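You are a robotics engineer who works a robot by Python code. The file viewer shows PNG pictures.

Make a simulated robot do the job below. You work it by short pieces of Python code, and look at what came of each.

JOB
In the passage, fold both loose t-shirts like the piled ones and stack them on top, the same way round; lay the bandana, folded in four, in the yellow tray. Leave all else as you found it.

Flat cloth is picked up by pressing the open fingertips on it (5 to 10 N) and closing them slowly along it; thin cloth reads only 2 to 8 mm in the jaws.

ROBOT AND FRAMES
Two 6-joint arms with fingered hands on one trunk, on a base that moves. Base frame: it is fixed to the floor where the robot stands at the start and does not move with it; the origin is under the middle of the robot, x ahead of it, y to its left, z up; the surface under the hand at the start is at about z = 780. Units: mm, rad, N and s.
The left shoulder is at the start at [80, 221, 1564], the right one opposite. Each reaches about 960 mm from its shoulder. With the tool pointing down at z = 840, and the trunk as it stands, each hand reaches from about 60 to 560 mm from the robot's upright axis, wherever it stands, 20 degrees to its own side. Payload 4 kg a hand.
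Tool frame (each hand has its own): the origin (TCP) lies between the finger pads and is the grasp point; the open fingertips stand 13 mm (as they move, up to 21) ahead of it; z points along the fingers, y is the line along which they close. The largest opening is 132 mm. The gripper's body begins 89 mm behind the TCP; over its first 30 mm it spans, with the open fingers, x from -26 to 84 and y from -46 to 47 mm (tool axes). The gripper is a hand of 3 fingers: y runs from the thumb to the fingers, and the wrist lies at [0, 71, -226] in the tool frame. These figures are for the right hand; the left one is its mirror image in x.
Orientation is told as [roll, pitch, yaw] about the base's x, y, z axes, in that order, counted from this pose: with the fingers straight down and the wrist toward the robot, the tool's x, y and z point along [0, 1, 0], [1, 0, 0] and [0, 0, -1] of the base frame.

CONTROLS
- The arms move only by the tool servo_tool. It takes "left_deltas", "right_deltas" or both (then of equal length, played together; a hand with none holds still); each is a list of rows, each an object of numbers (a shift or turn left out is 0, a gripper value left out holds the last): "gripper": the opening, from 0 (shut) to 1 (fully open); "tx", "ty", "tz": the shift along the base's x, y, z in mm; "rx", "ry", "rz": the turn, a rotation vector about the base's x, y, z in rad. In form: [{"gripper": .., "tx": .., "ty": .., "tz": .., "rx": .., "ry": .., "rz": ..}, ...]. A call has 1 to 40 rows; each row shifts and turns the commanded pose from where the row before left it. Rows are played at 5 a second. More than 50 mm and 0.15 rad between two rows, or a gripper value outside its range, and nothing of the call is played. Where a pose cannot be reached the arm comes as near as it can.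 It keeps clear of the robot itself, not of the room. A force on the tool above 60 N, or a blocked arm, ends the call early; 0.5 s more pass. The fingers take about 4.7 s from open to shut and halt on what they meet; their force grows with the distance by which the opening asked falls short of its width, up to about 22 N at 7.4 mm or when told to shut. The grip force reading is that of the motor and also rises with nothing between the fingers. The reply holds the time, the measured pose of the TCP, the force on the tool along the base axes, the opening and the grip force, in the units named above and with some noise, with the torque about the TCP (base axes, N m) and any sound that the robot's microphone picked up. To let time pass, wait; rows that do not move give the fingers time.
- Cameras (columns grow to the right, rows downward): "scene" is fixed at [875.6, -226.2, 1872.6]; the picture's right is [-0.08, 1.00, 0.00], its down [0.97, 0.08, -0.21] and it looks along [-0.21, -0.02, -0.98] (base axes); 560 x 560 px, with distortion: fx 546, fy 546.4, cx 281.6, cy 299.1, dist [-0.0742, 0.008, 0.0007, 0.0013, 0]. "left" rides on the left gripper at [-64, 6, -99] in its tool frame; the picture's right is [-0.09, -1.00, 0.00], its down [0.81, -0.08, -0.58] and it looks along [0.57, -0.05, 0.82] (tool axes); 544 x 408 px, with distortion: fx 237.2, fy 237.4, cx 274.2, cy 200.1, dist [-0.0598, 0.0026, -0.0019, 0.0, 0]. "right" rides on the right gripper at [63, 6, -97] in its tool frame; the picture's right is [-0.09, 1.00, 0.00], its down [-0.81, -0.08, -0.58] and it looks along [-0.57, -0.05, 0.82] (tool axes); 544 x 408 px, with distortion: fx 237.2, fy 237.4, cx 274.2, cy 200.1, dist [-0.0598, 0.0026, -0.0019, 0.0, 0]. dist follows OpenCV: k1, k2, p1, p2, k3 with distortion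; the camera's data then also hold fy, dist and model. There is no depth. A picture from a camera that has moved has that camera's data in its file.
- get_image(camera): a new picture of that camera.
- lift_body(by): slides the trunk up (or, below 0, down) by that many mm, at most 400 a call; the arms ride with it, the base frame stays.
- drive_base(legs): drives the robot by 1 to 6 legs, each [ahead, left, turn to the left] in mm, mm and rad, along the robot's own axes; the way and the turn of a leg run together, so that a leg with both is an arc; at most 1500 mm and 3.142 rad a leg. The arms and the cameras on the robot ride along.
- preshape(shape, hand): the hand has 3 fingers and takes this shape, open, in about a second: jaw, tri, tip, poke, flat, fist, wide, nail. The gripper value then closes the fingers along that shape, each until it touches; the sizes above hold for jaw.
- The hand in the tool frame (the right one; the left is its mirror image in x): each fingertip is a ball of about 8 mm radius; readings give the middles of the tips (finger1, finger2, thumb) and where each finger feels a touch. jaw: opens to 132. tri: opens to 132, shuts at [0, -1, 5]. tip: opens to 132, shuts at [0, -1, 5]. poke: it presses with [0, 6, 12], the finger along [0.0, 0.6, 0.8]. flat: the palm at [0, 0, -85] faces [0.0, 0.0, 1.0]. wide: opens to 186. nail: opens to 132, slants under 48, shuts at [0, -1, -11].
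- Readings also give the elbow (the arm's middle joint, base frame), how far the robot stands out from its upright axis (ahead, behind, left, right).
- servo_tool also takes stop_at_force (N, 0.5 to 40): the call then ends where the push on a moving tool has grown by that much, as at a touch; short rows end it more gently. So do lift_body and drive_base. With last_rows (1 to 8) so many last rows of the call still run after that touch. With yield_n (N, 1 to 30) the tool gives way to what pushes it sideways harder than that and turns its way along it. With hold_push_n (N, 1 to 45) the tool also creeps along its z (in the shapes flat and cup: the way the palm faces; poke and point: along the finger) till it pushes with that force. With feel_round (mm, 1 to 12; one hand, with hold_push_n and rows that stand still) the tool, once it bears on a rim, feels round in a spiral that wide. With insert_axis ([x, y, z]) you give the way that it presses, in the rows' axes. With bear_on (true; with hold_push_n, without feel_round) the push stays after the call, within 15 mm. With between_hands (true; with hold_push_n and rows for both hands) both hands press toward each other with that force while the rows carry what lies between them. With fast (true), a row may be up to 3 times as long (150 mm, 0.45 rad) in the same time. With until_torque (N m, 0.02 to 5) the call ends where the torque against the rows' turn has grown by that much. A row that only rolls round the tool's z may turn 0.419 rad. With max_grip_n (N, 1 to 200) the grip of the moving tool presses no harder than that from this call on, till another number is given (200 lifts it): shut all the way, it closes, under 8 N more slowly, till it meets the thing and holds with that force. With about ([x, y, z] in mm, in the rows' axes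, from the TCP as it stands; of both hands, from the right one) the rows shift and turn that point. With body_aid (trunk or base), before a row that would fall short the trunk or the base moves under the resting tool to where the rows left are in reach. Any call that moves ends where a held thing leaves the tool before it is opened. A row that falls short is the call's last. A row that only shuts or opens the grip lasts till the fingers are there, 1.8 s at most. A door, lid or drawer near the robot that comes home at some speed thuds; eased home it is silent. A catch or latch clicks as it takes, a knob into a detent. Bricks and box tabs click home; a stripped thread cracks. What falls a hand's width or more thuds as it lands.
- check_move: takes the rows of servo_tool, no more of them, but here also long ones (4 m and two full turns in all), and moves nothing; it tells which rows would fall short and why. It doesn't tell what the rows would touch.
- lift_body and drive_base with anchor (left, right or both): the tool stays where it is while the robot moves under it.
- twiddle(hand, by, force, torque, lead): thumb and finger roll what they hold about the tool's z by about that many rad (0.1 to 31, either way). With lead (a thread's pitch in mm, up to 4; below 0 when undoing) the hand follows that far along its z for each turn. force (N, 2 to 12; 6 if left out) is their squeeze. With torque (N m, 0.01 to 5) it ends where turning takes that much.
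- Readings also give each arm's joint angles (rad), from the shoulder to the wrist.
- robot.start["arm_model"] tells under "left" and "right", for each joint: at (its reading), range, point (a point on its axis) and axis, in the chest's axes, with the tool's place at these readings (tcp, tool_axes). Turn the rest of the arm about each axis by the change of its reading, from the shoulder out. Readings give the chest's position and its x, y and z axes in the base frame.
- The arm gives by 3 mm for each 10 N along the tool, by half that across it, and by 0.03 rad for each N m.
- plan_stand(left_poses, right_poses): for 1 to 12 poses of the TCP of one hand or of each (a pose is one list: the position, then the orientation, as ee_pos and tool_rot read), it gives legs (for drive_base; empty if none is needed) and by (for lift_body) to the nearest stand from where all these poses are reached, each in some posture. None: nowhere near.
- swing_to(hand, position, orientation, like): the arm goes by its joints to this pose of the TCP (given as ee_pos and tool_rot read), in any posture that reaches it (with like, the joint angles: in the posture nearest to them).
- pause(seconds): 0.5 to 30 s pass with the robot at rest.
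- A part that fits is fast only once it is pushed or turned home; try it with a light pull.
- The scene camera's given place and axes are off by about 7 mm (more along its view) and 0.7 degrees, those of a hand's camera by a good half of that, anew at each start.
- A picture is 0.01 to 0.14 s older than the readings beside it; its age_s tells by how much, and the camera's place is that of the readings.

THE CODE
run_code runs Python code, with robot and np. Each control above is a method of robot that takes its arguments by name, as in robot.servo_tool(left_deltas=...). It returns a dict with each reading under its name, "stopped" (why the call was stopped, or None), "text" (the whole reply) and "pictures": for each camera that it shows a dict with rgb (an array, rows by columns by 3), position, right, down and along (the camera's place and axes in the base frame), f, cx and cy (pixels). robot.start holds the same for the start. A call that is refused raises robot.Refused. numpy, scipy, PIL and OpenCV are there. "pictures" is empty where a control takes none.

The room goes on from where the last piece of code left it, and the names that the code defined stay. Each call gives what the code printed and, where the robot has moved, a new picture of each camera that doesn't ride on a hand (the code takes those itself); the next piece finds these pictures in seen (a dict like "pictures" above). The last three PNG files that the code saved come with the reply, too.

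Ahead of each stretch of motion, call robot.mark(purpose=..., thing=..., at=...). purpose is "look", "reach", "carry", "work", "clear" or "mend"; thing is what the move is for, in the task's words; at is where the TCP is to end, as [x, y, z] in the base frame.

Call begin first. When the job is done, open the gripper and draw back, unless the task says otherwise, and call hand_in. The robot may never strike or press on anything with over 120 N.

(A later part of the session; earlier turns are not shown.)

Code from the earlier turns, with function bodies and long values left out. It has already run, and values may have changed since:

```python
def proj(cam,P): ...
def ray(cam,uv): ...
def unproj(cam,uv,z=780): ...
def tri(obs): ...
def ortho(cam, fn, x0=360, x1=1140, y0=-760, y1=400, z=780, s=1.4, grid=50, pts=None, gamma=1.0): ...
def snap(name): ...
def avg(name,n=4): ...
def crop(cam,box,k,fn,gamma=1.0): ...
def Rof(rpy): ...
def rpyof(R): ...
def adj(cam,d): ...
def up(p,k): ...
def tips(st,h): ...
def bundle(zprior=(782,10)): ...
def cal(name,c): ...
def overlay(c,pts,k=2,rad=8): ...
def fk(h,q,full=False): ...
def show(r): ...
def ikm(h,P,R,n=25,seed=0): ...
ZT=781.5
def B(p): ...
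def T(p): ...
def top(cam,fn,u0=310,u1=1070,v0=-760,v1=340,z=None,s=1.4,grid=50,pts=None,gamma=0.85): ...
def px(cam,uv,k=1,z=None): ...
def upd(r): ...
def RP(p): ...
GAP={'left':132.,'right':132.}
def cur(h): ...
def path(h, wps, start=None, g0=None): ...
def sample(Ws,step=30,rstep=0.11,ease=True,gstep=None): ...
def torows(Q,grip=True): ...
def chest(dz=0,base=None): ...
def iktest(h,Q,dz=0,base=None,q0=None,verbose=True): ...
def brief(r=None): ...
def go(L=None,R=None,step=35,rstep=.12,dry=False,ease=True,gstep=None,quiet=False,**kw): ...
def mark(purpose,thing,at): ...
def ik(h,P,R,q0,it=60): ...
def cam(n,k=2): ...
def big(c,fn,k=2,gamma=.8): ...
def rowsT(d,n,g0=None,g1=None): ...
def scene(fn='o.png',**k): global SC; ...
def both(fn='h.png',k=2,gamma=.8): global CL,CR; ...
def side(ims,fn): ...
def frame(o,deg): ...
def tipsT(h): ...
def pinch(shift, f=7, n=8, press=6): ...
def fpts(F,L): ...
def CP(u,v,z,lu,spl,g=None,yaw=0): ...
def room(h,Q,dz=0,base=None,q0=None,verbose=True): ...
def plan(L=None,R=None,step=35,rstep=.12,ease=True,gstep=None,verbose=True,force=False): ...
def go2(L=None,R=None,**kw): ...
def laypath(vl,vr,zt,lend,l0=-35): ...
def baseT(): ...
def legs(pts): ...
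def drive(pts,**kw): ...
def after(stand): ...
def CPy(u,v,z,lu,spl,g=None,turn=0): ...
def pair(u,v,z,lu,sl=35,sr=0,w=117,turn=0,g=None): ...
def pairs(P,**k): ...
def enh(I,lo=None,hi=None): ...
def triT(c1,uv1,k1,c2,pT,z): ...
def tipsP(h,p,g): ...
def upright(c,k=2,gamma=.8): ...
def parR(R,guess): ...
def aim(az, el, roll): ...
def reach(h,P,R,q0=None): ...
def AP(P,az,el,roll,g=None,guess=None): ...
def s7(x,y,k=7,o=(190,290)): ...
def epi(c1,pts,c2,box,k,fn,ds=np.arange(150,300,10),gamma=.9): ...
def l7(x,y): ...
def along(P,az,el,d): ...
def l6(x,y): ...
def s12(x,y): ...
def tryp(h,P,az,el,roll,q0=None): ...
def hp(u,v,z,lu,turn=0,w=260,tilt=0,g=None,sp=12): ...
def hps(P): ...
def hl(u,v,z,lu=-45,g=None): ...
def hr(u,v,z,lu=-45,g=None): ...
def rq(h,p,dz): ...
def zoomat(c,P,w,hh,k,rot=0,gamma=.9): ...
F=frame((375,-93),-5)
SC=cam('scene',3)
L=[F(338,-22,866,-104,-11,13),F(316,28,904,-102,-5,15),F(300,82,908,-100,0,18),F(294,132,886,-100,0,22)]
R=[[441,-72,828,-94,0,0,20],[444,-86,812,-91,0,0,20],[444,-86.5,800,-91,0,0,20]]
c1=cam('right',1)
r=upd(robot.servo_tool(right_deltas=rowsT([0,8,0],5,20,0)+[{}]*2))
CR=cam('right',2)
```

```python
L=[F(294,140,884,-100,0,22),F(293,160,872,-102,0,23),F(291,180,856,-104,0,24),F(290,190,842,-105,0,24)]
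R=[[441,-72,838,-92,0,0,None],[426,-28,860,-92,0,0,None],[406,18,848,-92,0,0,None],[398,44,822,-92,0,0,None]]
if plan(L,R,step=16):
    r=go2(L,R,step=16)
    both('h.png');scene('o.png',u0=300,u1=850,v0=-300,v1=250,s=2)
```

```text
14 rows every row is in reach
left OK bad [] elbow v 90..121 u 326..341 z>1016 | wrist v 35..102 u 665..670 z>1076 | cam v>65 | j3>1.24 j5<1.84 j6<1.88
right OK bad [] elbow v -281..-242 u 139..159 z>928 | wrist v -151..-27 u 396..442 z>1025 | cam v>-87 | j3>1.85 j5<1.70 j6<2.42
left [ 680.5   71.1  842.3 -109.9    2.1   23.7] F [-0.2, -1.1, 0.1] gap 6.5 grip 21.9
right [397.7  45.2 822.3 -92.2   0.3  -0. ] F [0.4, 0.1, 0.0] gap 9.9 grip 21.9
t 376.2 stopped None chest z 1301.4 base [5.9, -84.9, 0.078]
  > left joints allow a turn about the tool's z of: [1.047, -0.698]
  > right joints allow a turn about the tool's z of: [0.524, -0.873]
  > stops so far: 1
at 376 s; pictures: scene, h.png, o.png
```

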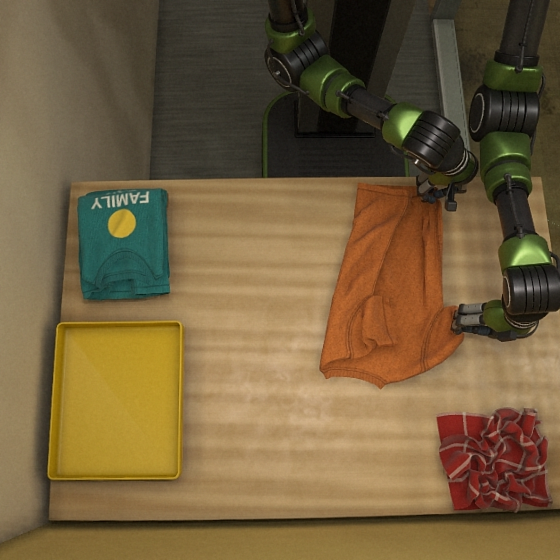

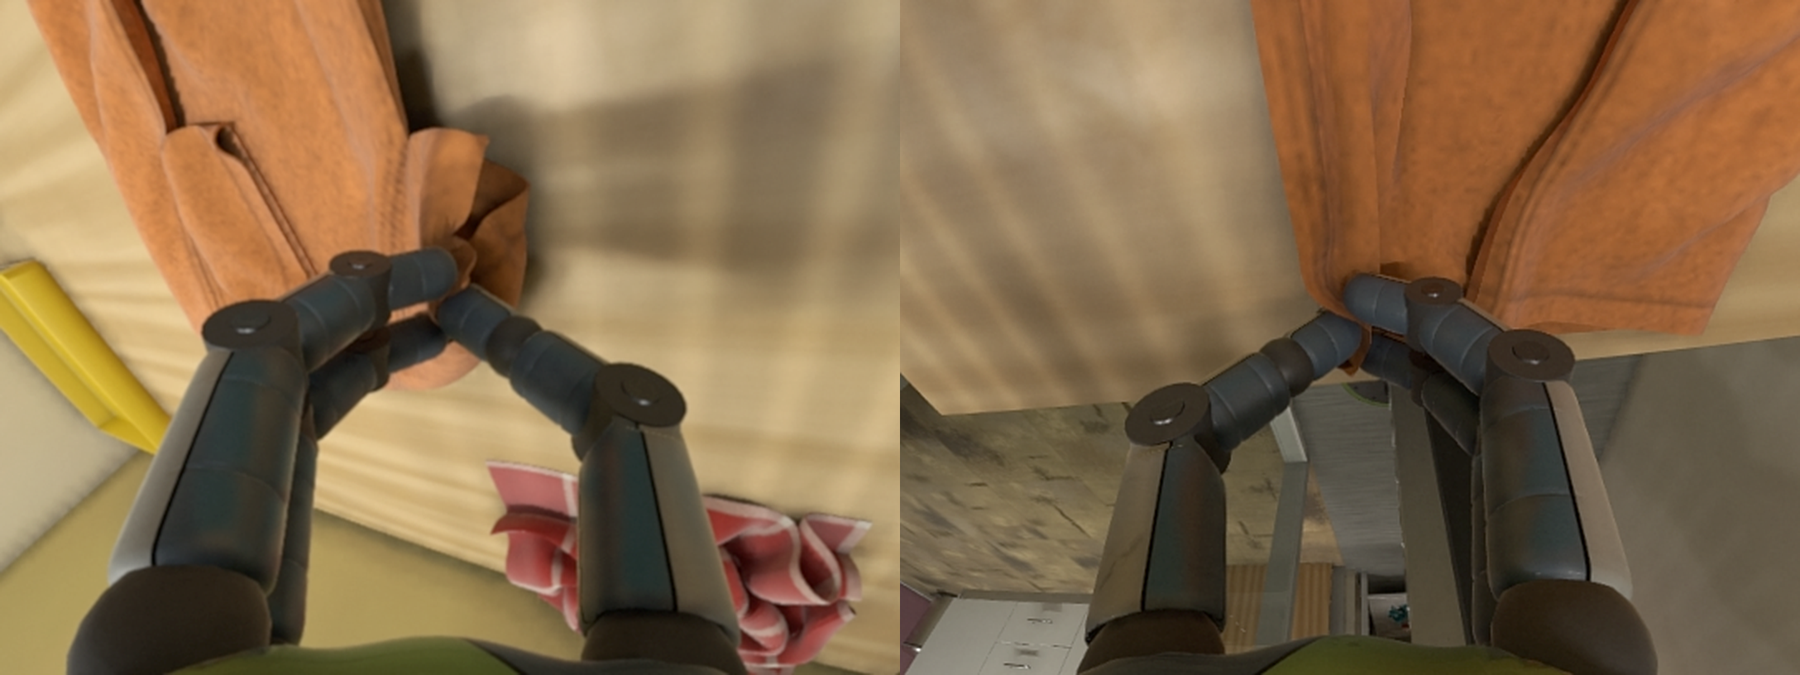

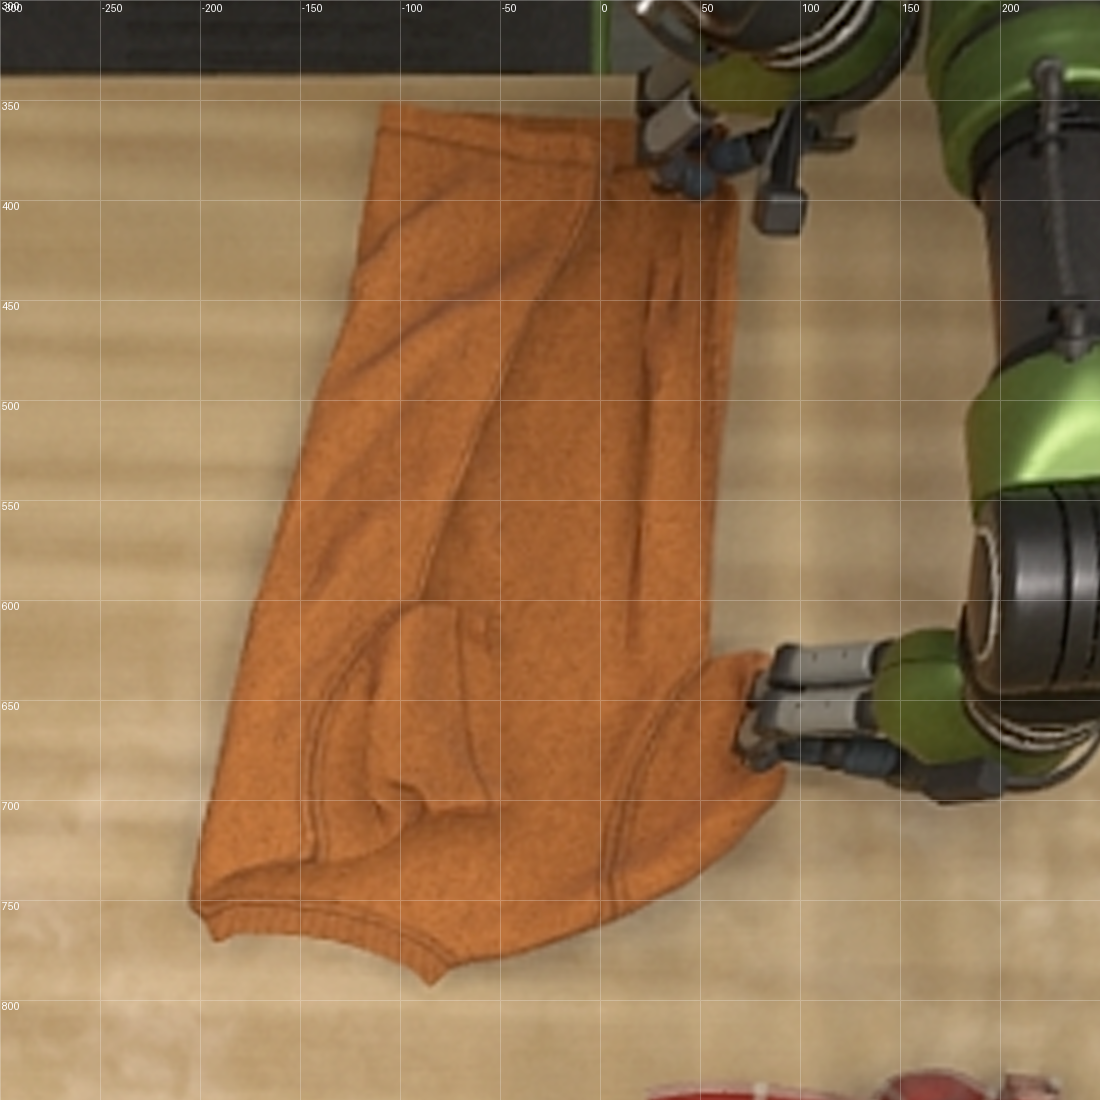

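```python
R=[[398,46,811,-92,0,0,None],[398,46,812,-92,0,0,18],[397,44,838,-93,0,0,20],[386,0,836,-98,0,0,20],[384,-12,828,-100,0,0,20]]
mark('mend','orange t-shirt right hem corner',[384,-12,800])
r=go2(None,R,step=14)
CR=cam('right',3);crop(CR,(100,20,430,260),5,'a.png',.8)
top(CR,'c.png',u0=335,u1=475,v0=-70,v1=90,z=ZT+12,s=7,grid=20);print(tipsT('right'))
scene('o.png',u0=300,u1=850,v0=-300,v1=250,s=2)
```

```text
left [ 680.5   71.2  842.3 -109.9    2.1   23.7] F [-0.1, -1.2, 0.4] gap 6.5 grip 22.3
right [ 384.7  -12.5  828.  -100.2    0.     0. ] F [0.5, 0.8, -0.3] gap 18.4 grip 0.0
t 379.6 stopped None chest z 1301.4 base [5.9, -84.9, 0.078]
  > right joints allow a turn about the tool's z of: [0.349, -0.873]
  > stops so far: 1
[[393.705 -31.595 821.6  ]
 [370.173 -27.978 821.5  ]
 [387.864   6.03  824.2  ]]
at 380 s; pictures: scene, a.png, c.png, o.png
```

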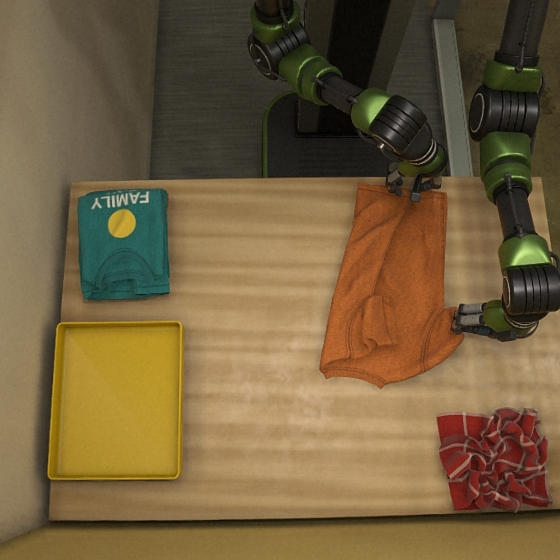

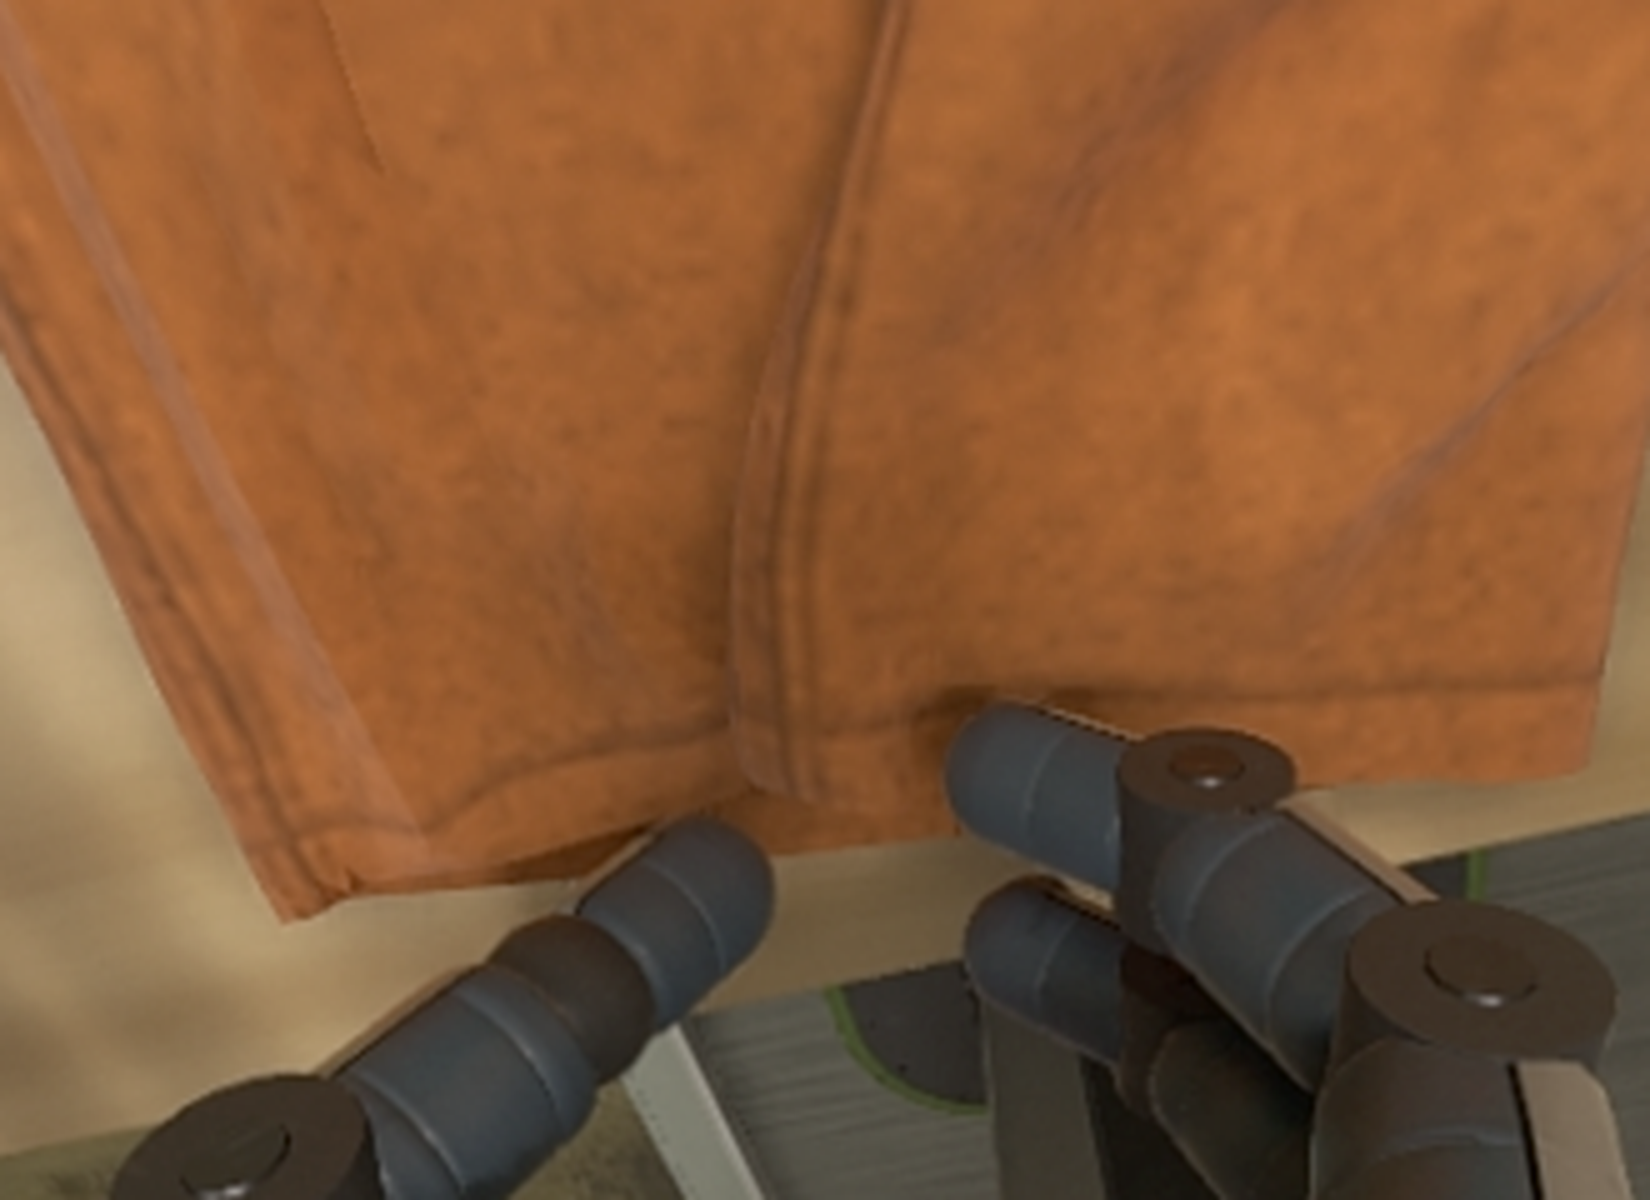

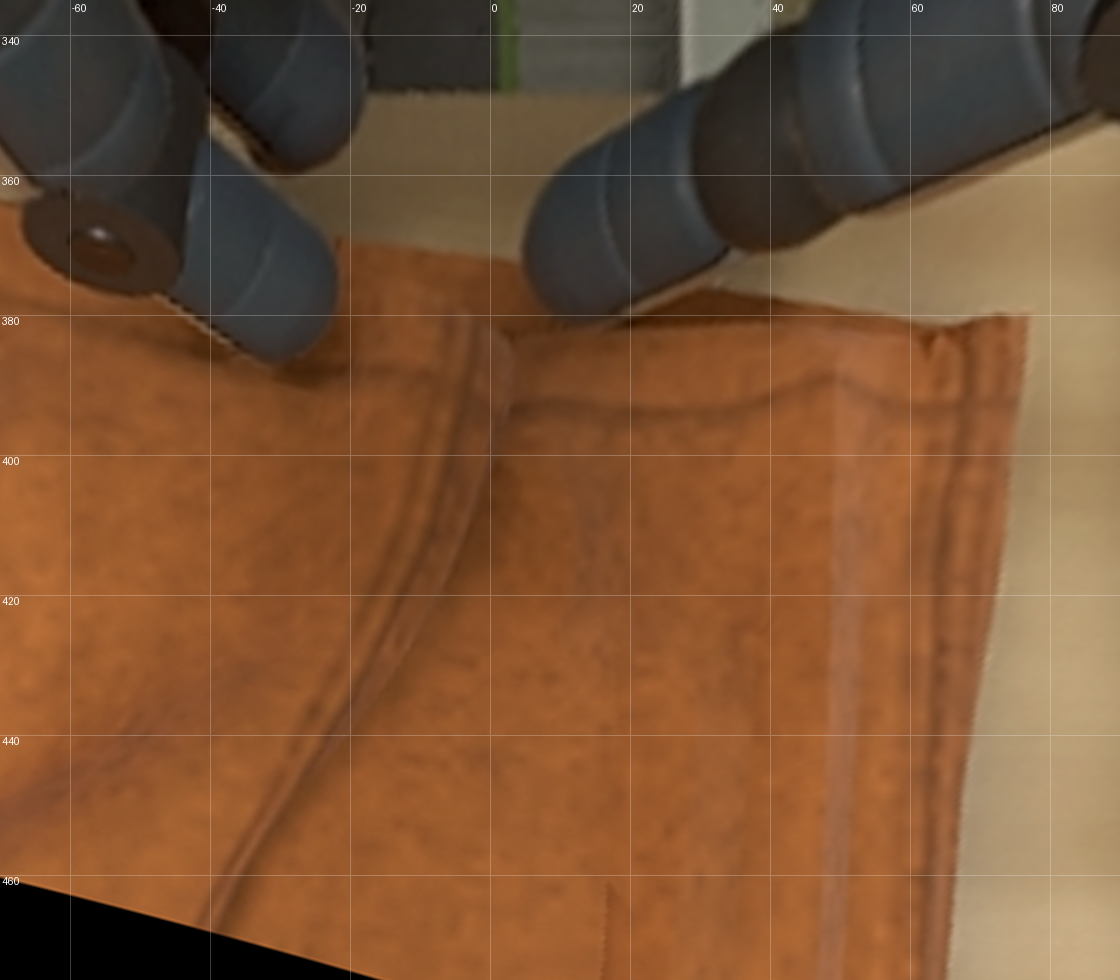

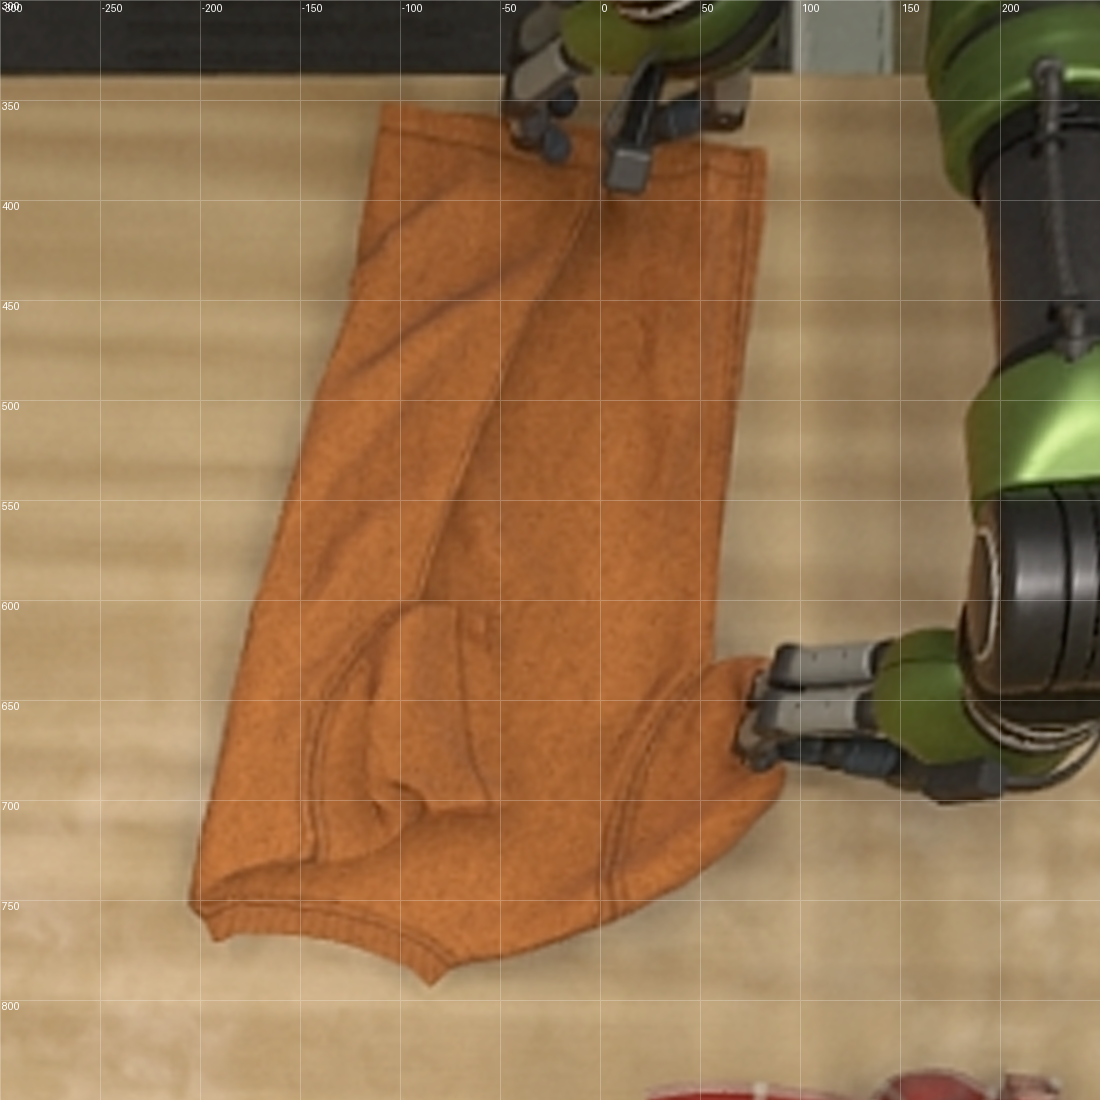

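```python
F=frame((358,-76),-8.5)
R=[[396,-8,815,-104,0,0,20],[398,-7.5,800,-105,0,0,20]]
r=go2(None,R,step=12,stop_at_force=5,quiet=True)
c1=cam('right',1)
r=upd(robot.servo_tool(right_deltas=rowsT([-2,-7,0],5,20,0)+[{}]*2));GAP['right']=0;brief(r)
CR=cam('right',2)
side([crop(c1,(180,90,360,250),5,None,.7),crop(CR,(180,90,360,250),5,None,.7)],'a.png');print(F.inv(cur('right')))
```

```text
left [ 680.5   71.2  842.3 -109.9    2.1   23.7] F [0.1, -1.1, 0.1] gap 6.5 grip 21.6
right [ 395.7  -14.7  800.2 -104.7   -0.1    0.2] F [0.8, 1.2, -0.3] gap 8.2 grip 21.9
t 383.3 stopped None chest z 1301.4 base [5.9, -84.9, 0.078]
  > left_mean force: [-0.16, -1.06, 0.18]
  > right_mean force: [0.73, 1.19, -0.21]
  > right joints allow a turn about the tool's z of: [0.349, -1.047]
  > stops so far: 1
[28.213 66.245]
at 383 s; pictures: scene, a.png
```

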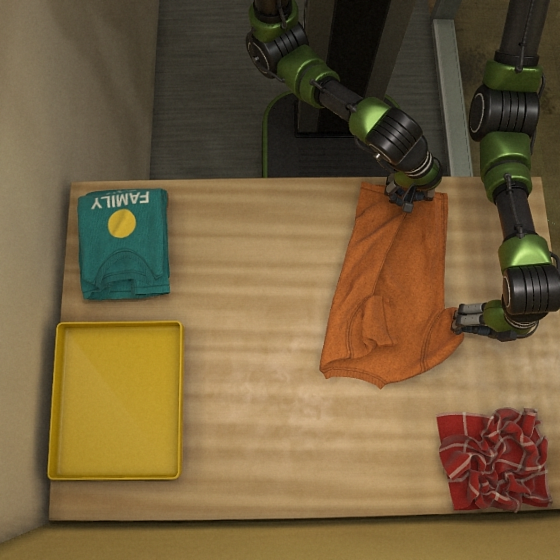

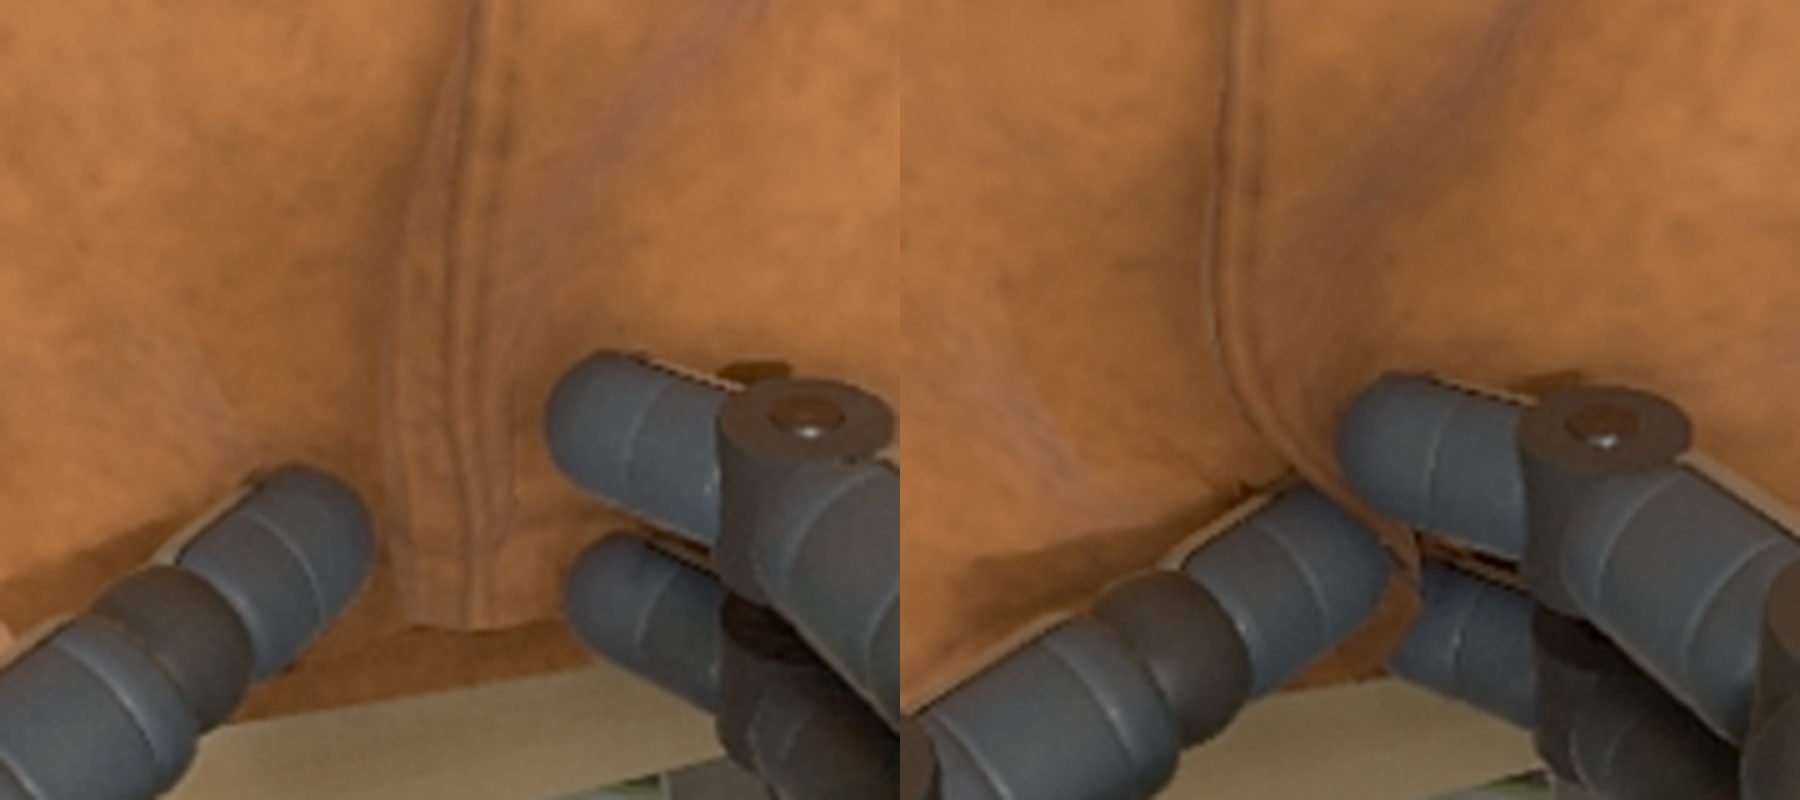

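```python
R=[F(28,56,828,-95,0,0),F(33,18,860,-94,0,0),F(42,-33,876,-92,0,0),F(47,-72,858,-90,0,0),F(46,-86,842,-90,0,0)]
if plan(None,R,step=15):
    r=go2(None,R,step=15)
    scene('o.png',u0=300,u1=850,v0=-300,v1=250,s=2);CR=cam('right',2);big(CR,'b.png',2)
```

```text
16 rows every row is in reach
right OK bad [] elbow v -307..-278 u 76..118 z>923 | wrist v -238..-82 u 378..384 z>1026 | cam v>-186 | j3>1.96 j5<1.79 j6<2.52
left [ 680.5   71.   842.3 -109.9    2.1   23.7] F [-0.1, -1.0, 0.4] gap 6.5 grip 21.9
right [ 390.9 -168.2  842.2  -98.8   -0.1    0.3] F [0.2, 1.0, 0.3] gap 7.1 grip 21.7
t 387.0 stopped None chest z 1301.4 base [5.9, -84.9, 0.078]
  > right joints allow a turn about the tool's z of: [0.873, -0.349]
  > stops so far: 1
at 387 s; pictures: scene, o.png, b.png
```

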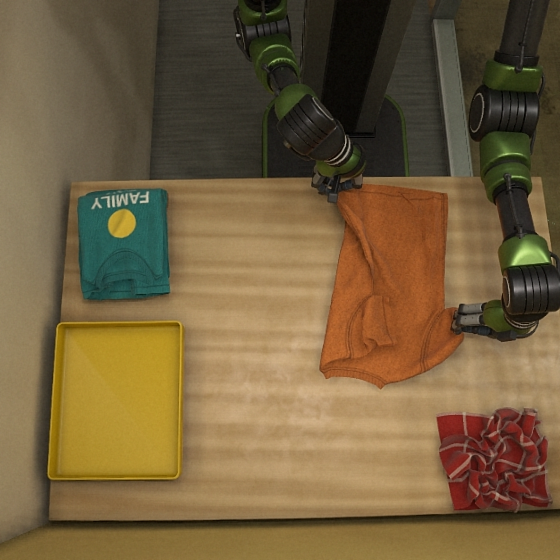

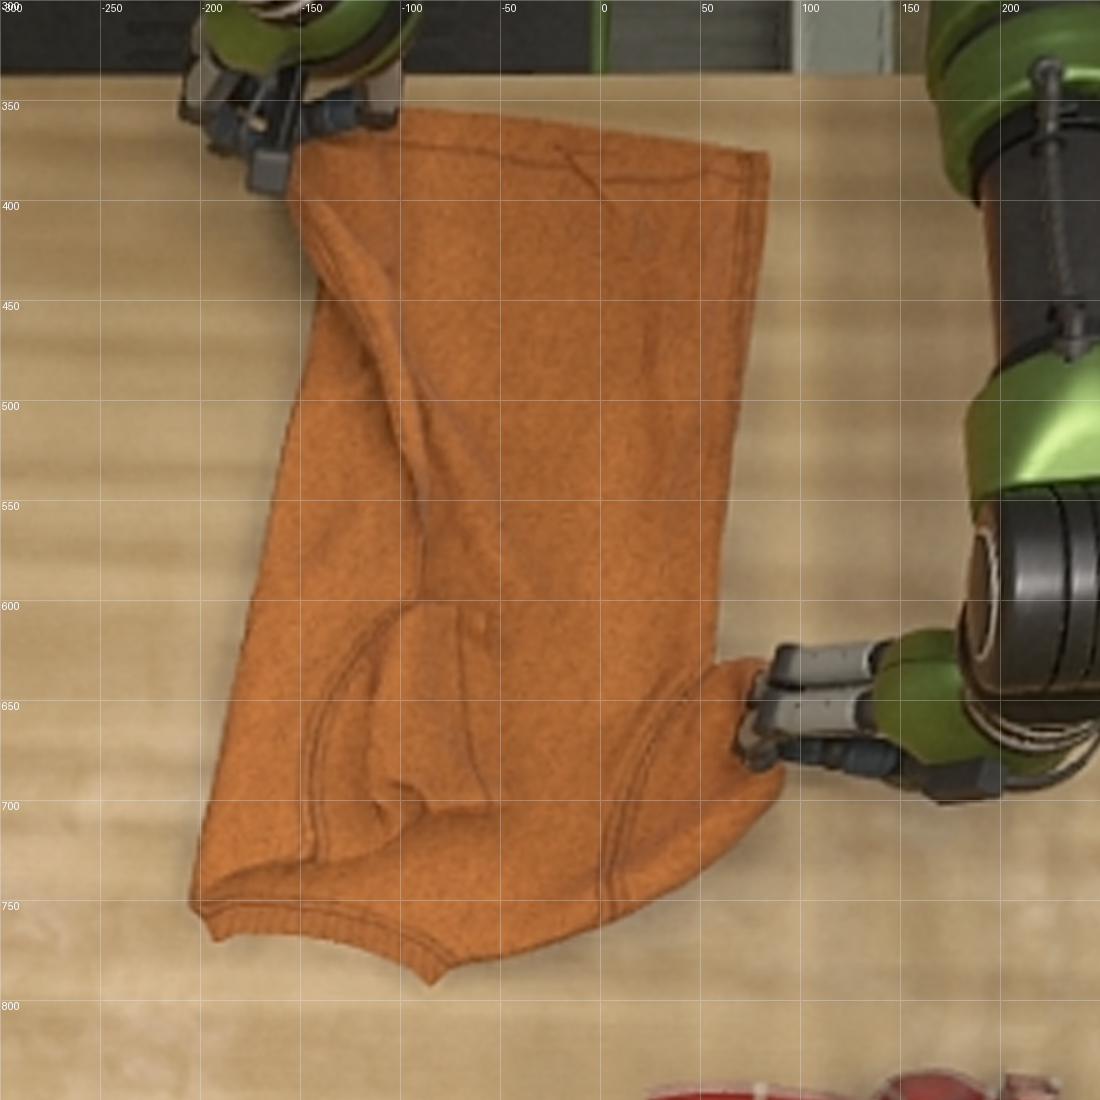

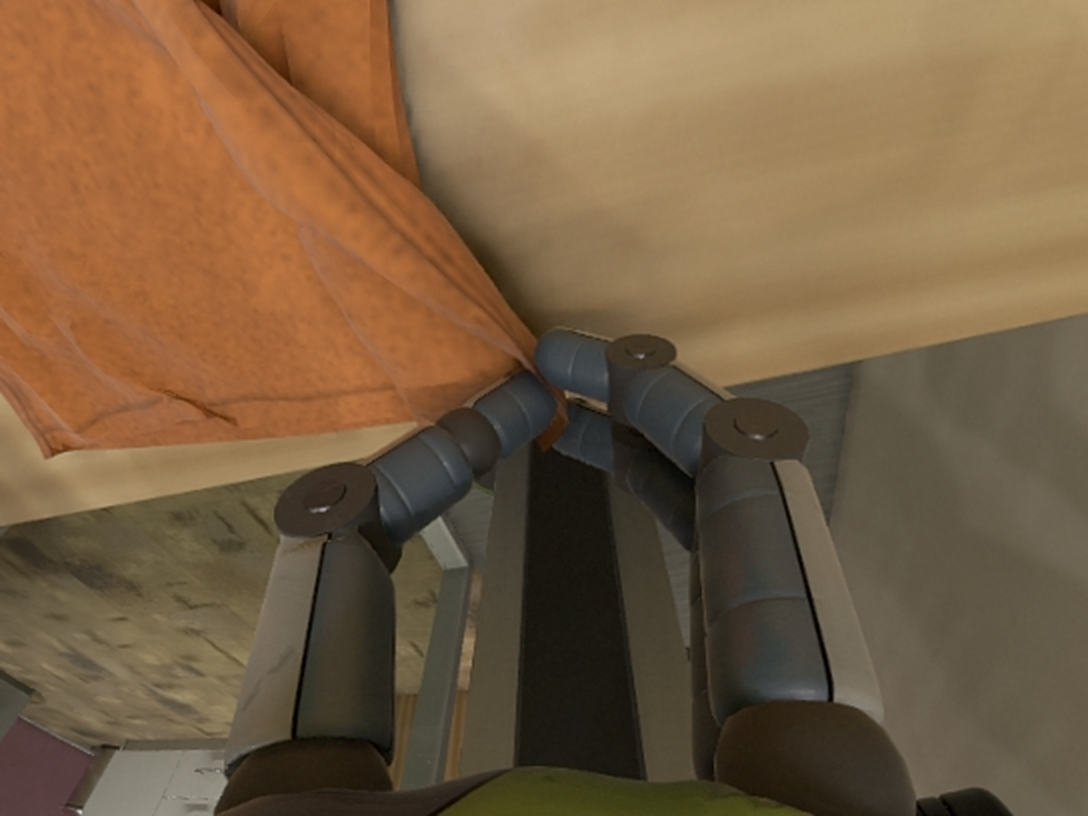

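```python
R=[F(50,-104,830,-90,0,0),F(52,-113,817,-90,0,0)]
r=go2(None,R,step=14,quiet=True);SC1=cam('scene',1)
R=[F(46,-100,831,-90,0,0),F(38,-76,838,-90,0,-3),F(29,-48,831,-90,0,-7),F(23,-26,814,-90,0,-10)]
r=go2(None,R,step=14)
top(SC1,'a.png',u0=300,u1=850,v0=-300,v1=250,s=2)
scene('o.png',u0=300,u1=850,v0=-300,v1=250,s=2);CR=cam('right',2);big(CR,'b.png',2)
```

```text
left [ 680.5   71.   842.4 -109.9    2.1   23.7] F [-0.1, -1.2, 0.3] gap 6.5 grip 21.8
right [ 376.9 -105.6  814.1  -98.5   -1.5  -10. ] F [0.2, -0.2, 0.2] gap 7.1 grip 22.1
t 391.0 stopped None chest z 1301.4 base [5.9, -84.9, 0.078]
  > right joints allow a turn about the tool's z of: [0.698, -0.698]
  > stops so far: 1
at 391 s; pictures: scene, a.png, o.png, b.png
```

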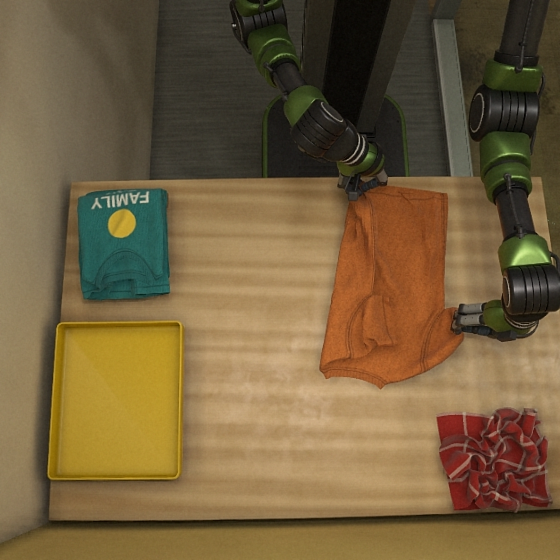

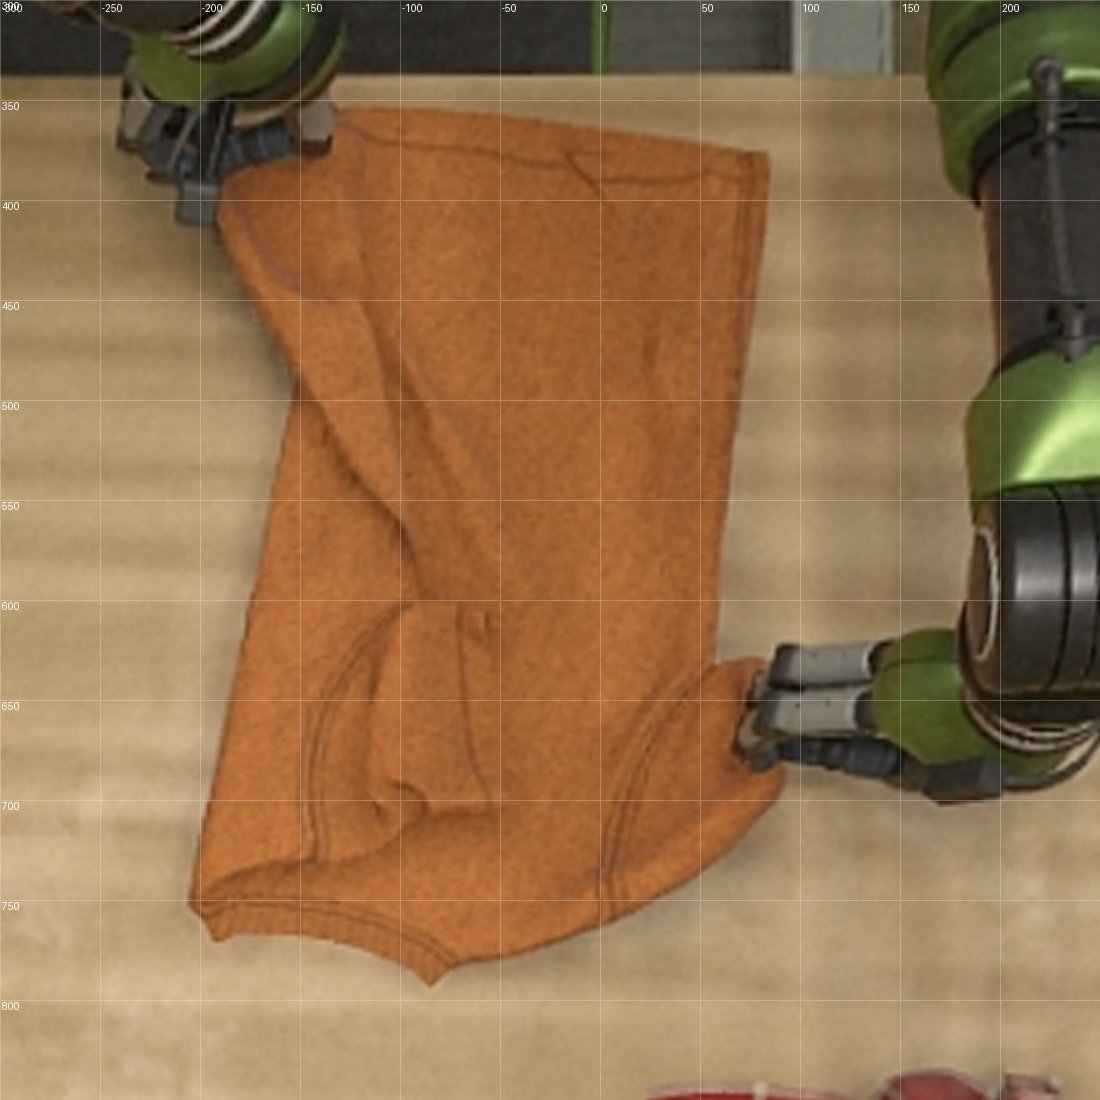

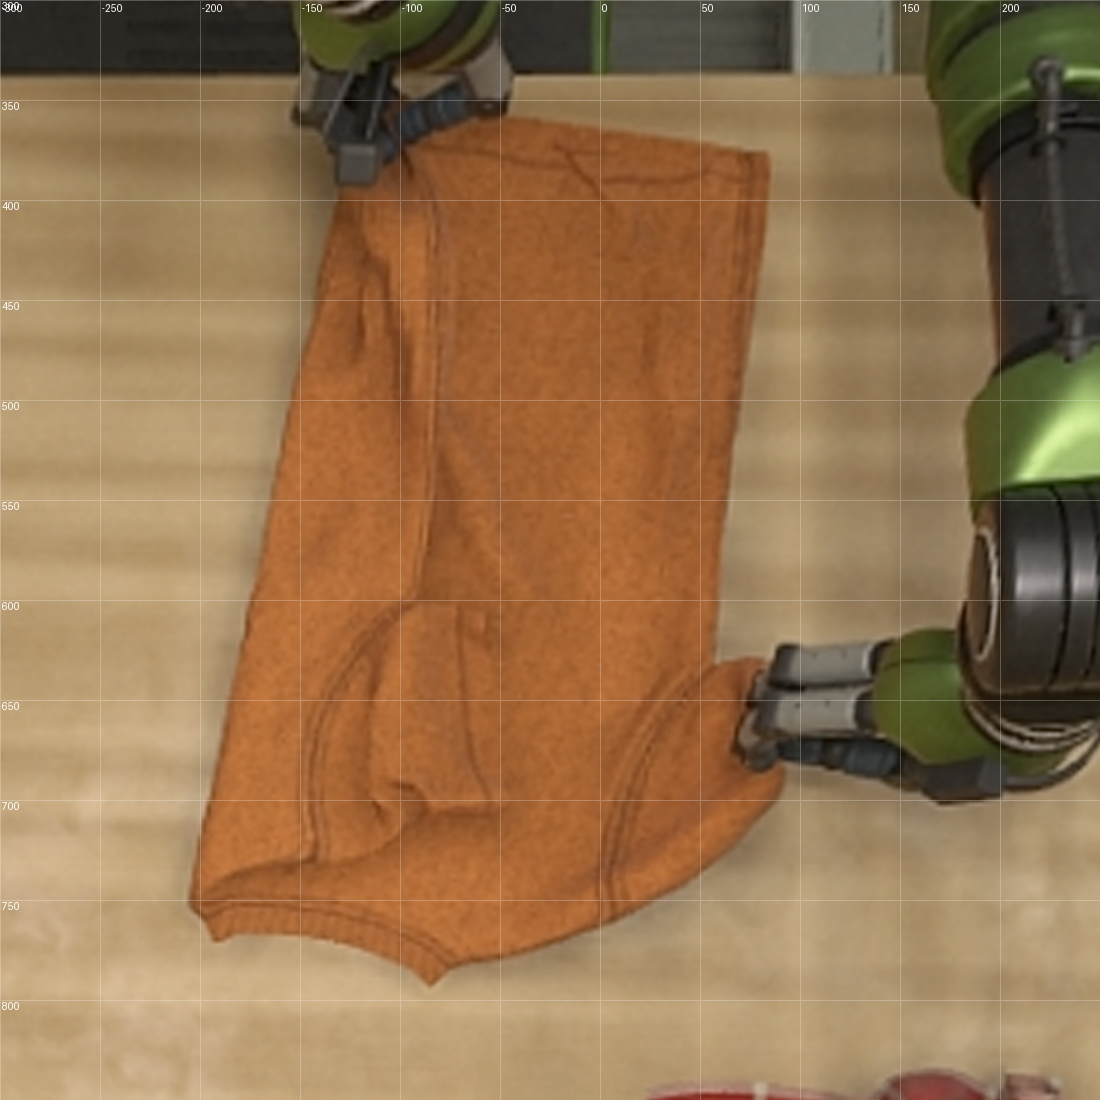

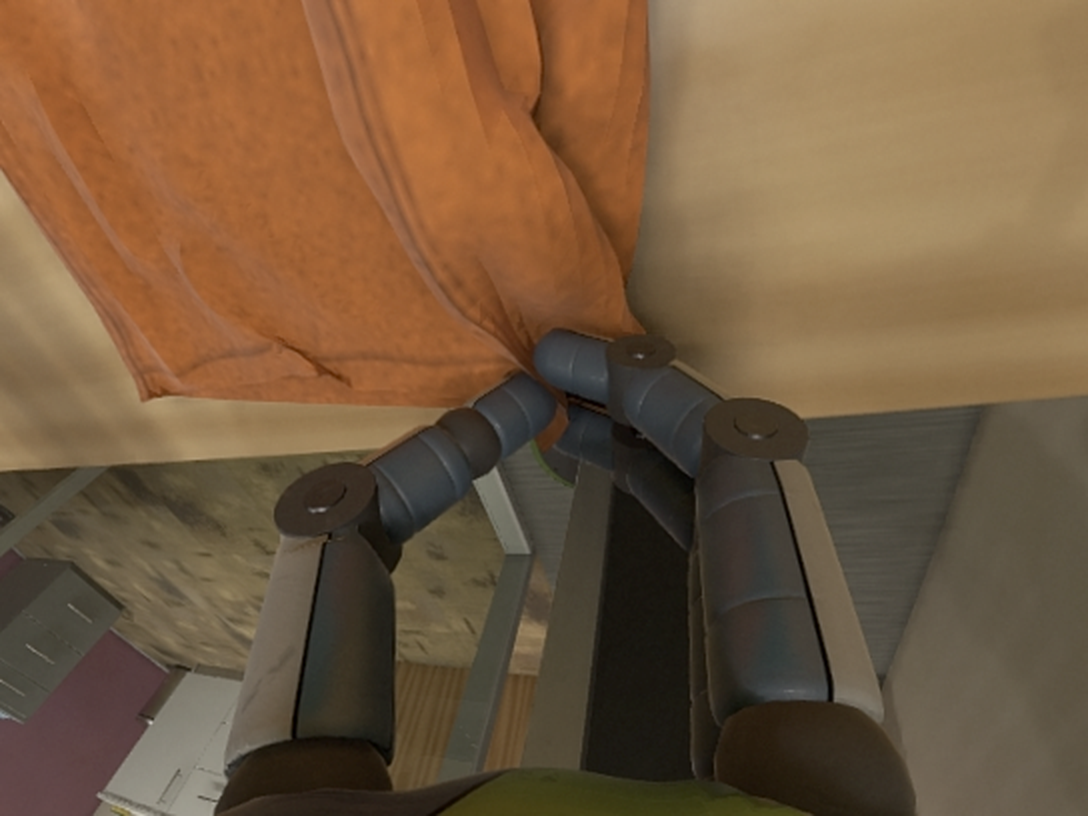

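```python
mark('mend','orange t-shirt right sleeve',[698,-70,800])
L=[[676,58,824,-110,1,16,None],[674,50,813,-110,0,10,None]]
R=[F(30,-52,834,-90,0,-7),F(40,-80,842,-90,0,-3)]
r=go2(L,R,step=14,quiet=True)
L=[[674,50,815,-110,0,10,18],[676,42,850,-118,0,8,22],[690,-30,858,-160,0,3,26],[697,-66,842,-183,0,2,26]]
R=[F(42,-86,840,-90,0,-2),F(46,-96,834,-90,0,0),F(48,-104,828,-90,0,0),F(49,-106,826,-90,0,0)]
if plan(L,R,step=22):
    r=go2(L,R,step=22)
    CL=cam('left',3);big(CL,'a.png',3);top(CL,'c.png',u0=620,u1=760,v0=-150,v1=-10,z=ZT+10,s=7,grid=20);print(tipsT('left'))
    scene('o.png',u0=300,u1=850,v0=-300,v1=250,s=2)
```

```text
17 rows every row is in reach
left OK bad [] elbow v 56..89 u 304..314 z>1006 | wrist v -54..24 u 623..650 z>1047 | cam v>18 | j3>1.20 j5<1.65 j6<2.84
right OK bad [] elbow v -310..-309 u 66..69 z>923 | wrist v -258..-243 u 372..380 z>1052 | cam v>-206 | j3>2.20 j5<1.77 j6<2.18
left [ 697.3  -66.   841.8 -183.1    0.1    1.9] F [-0.3, -0.6, 1.1] gap 25.2 grip 0.0
right [ 391.  -188.4  825.8  -98.4    0.     0. ] F [0.1, 0.9, -0.1] gap 7.1 grip 22.1
t 396.9 stopped None chest z 1301.4 base [5.9, -84.9, 0.078]
  > left joints allow a turn about the tool's z of: [0.0, -1.745]
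  > right joints allow a turn about the tool's z of: [0.873, -0.349]
  > stops so far: 1
[[677.272 -53.186 836.11 ]
 [676.369 -77.339 837.508]
 [719.245 -67.82  837.819]]
at 397 s; pictures: scene, a.png, c.png, o.png
```

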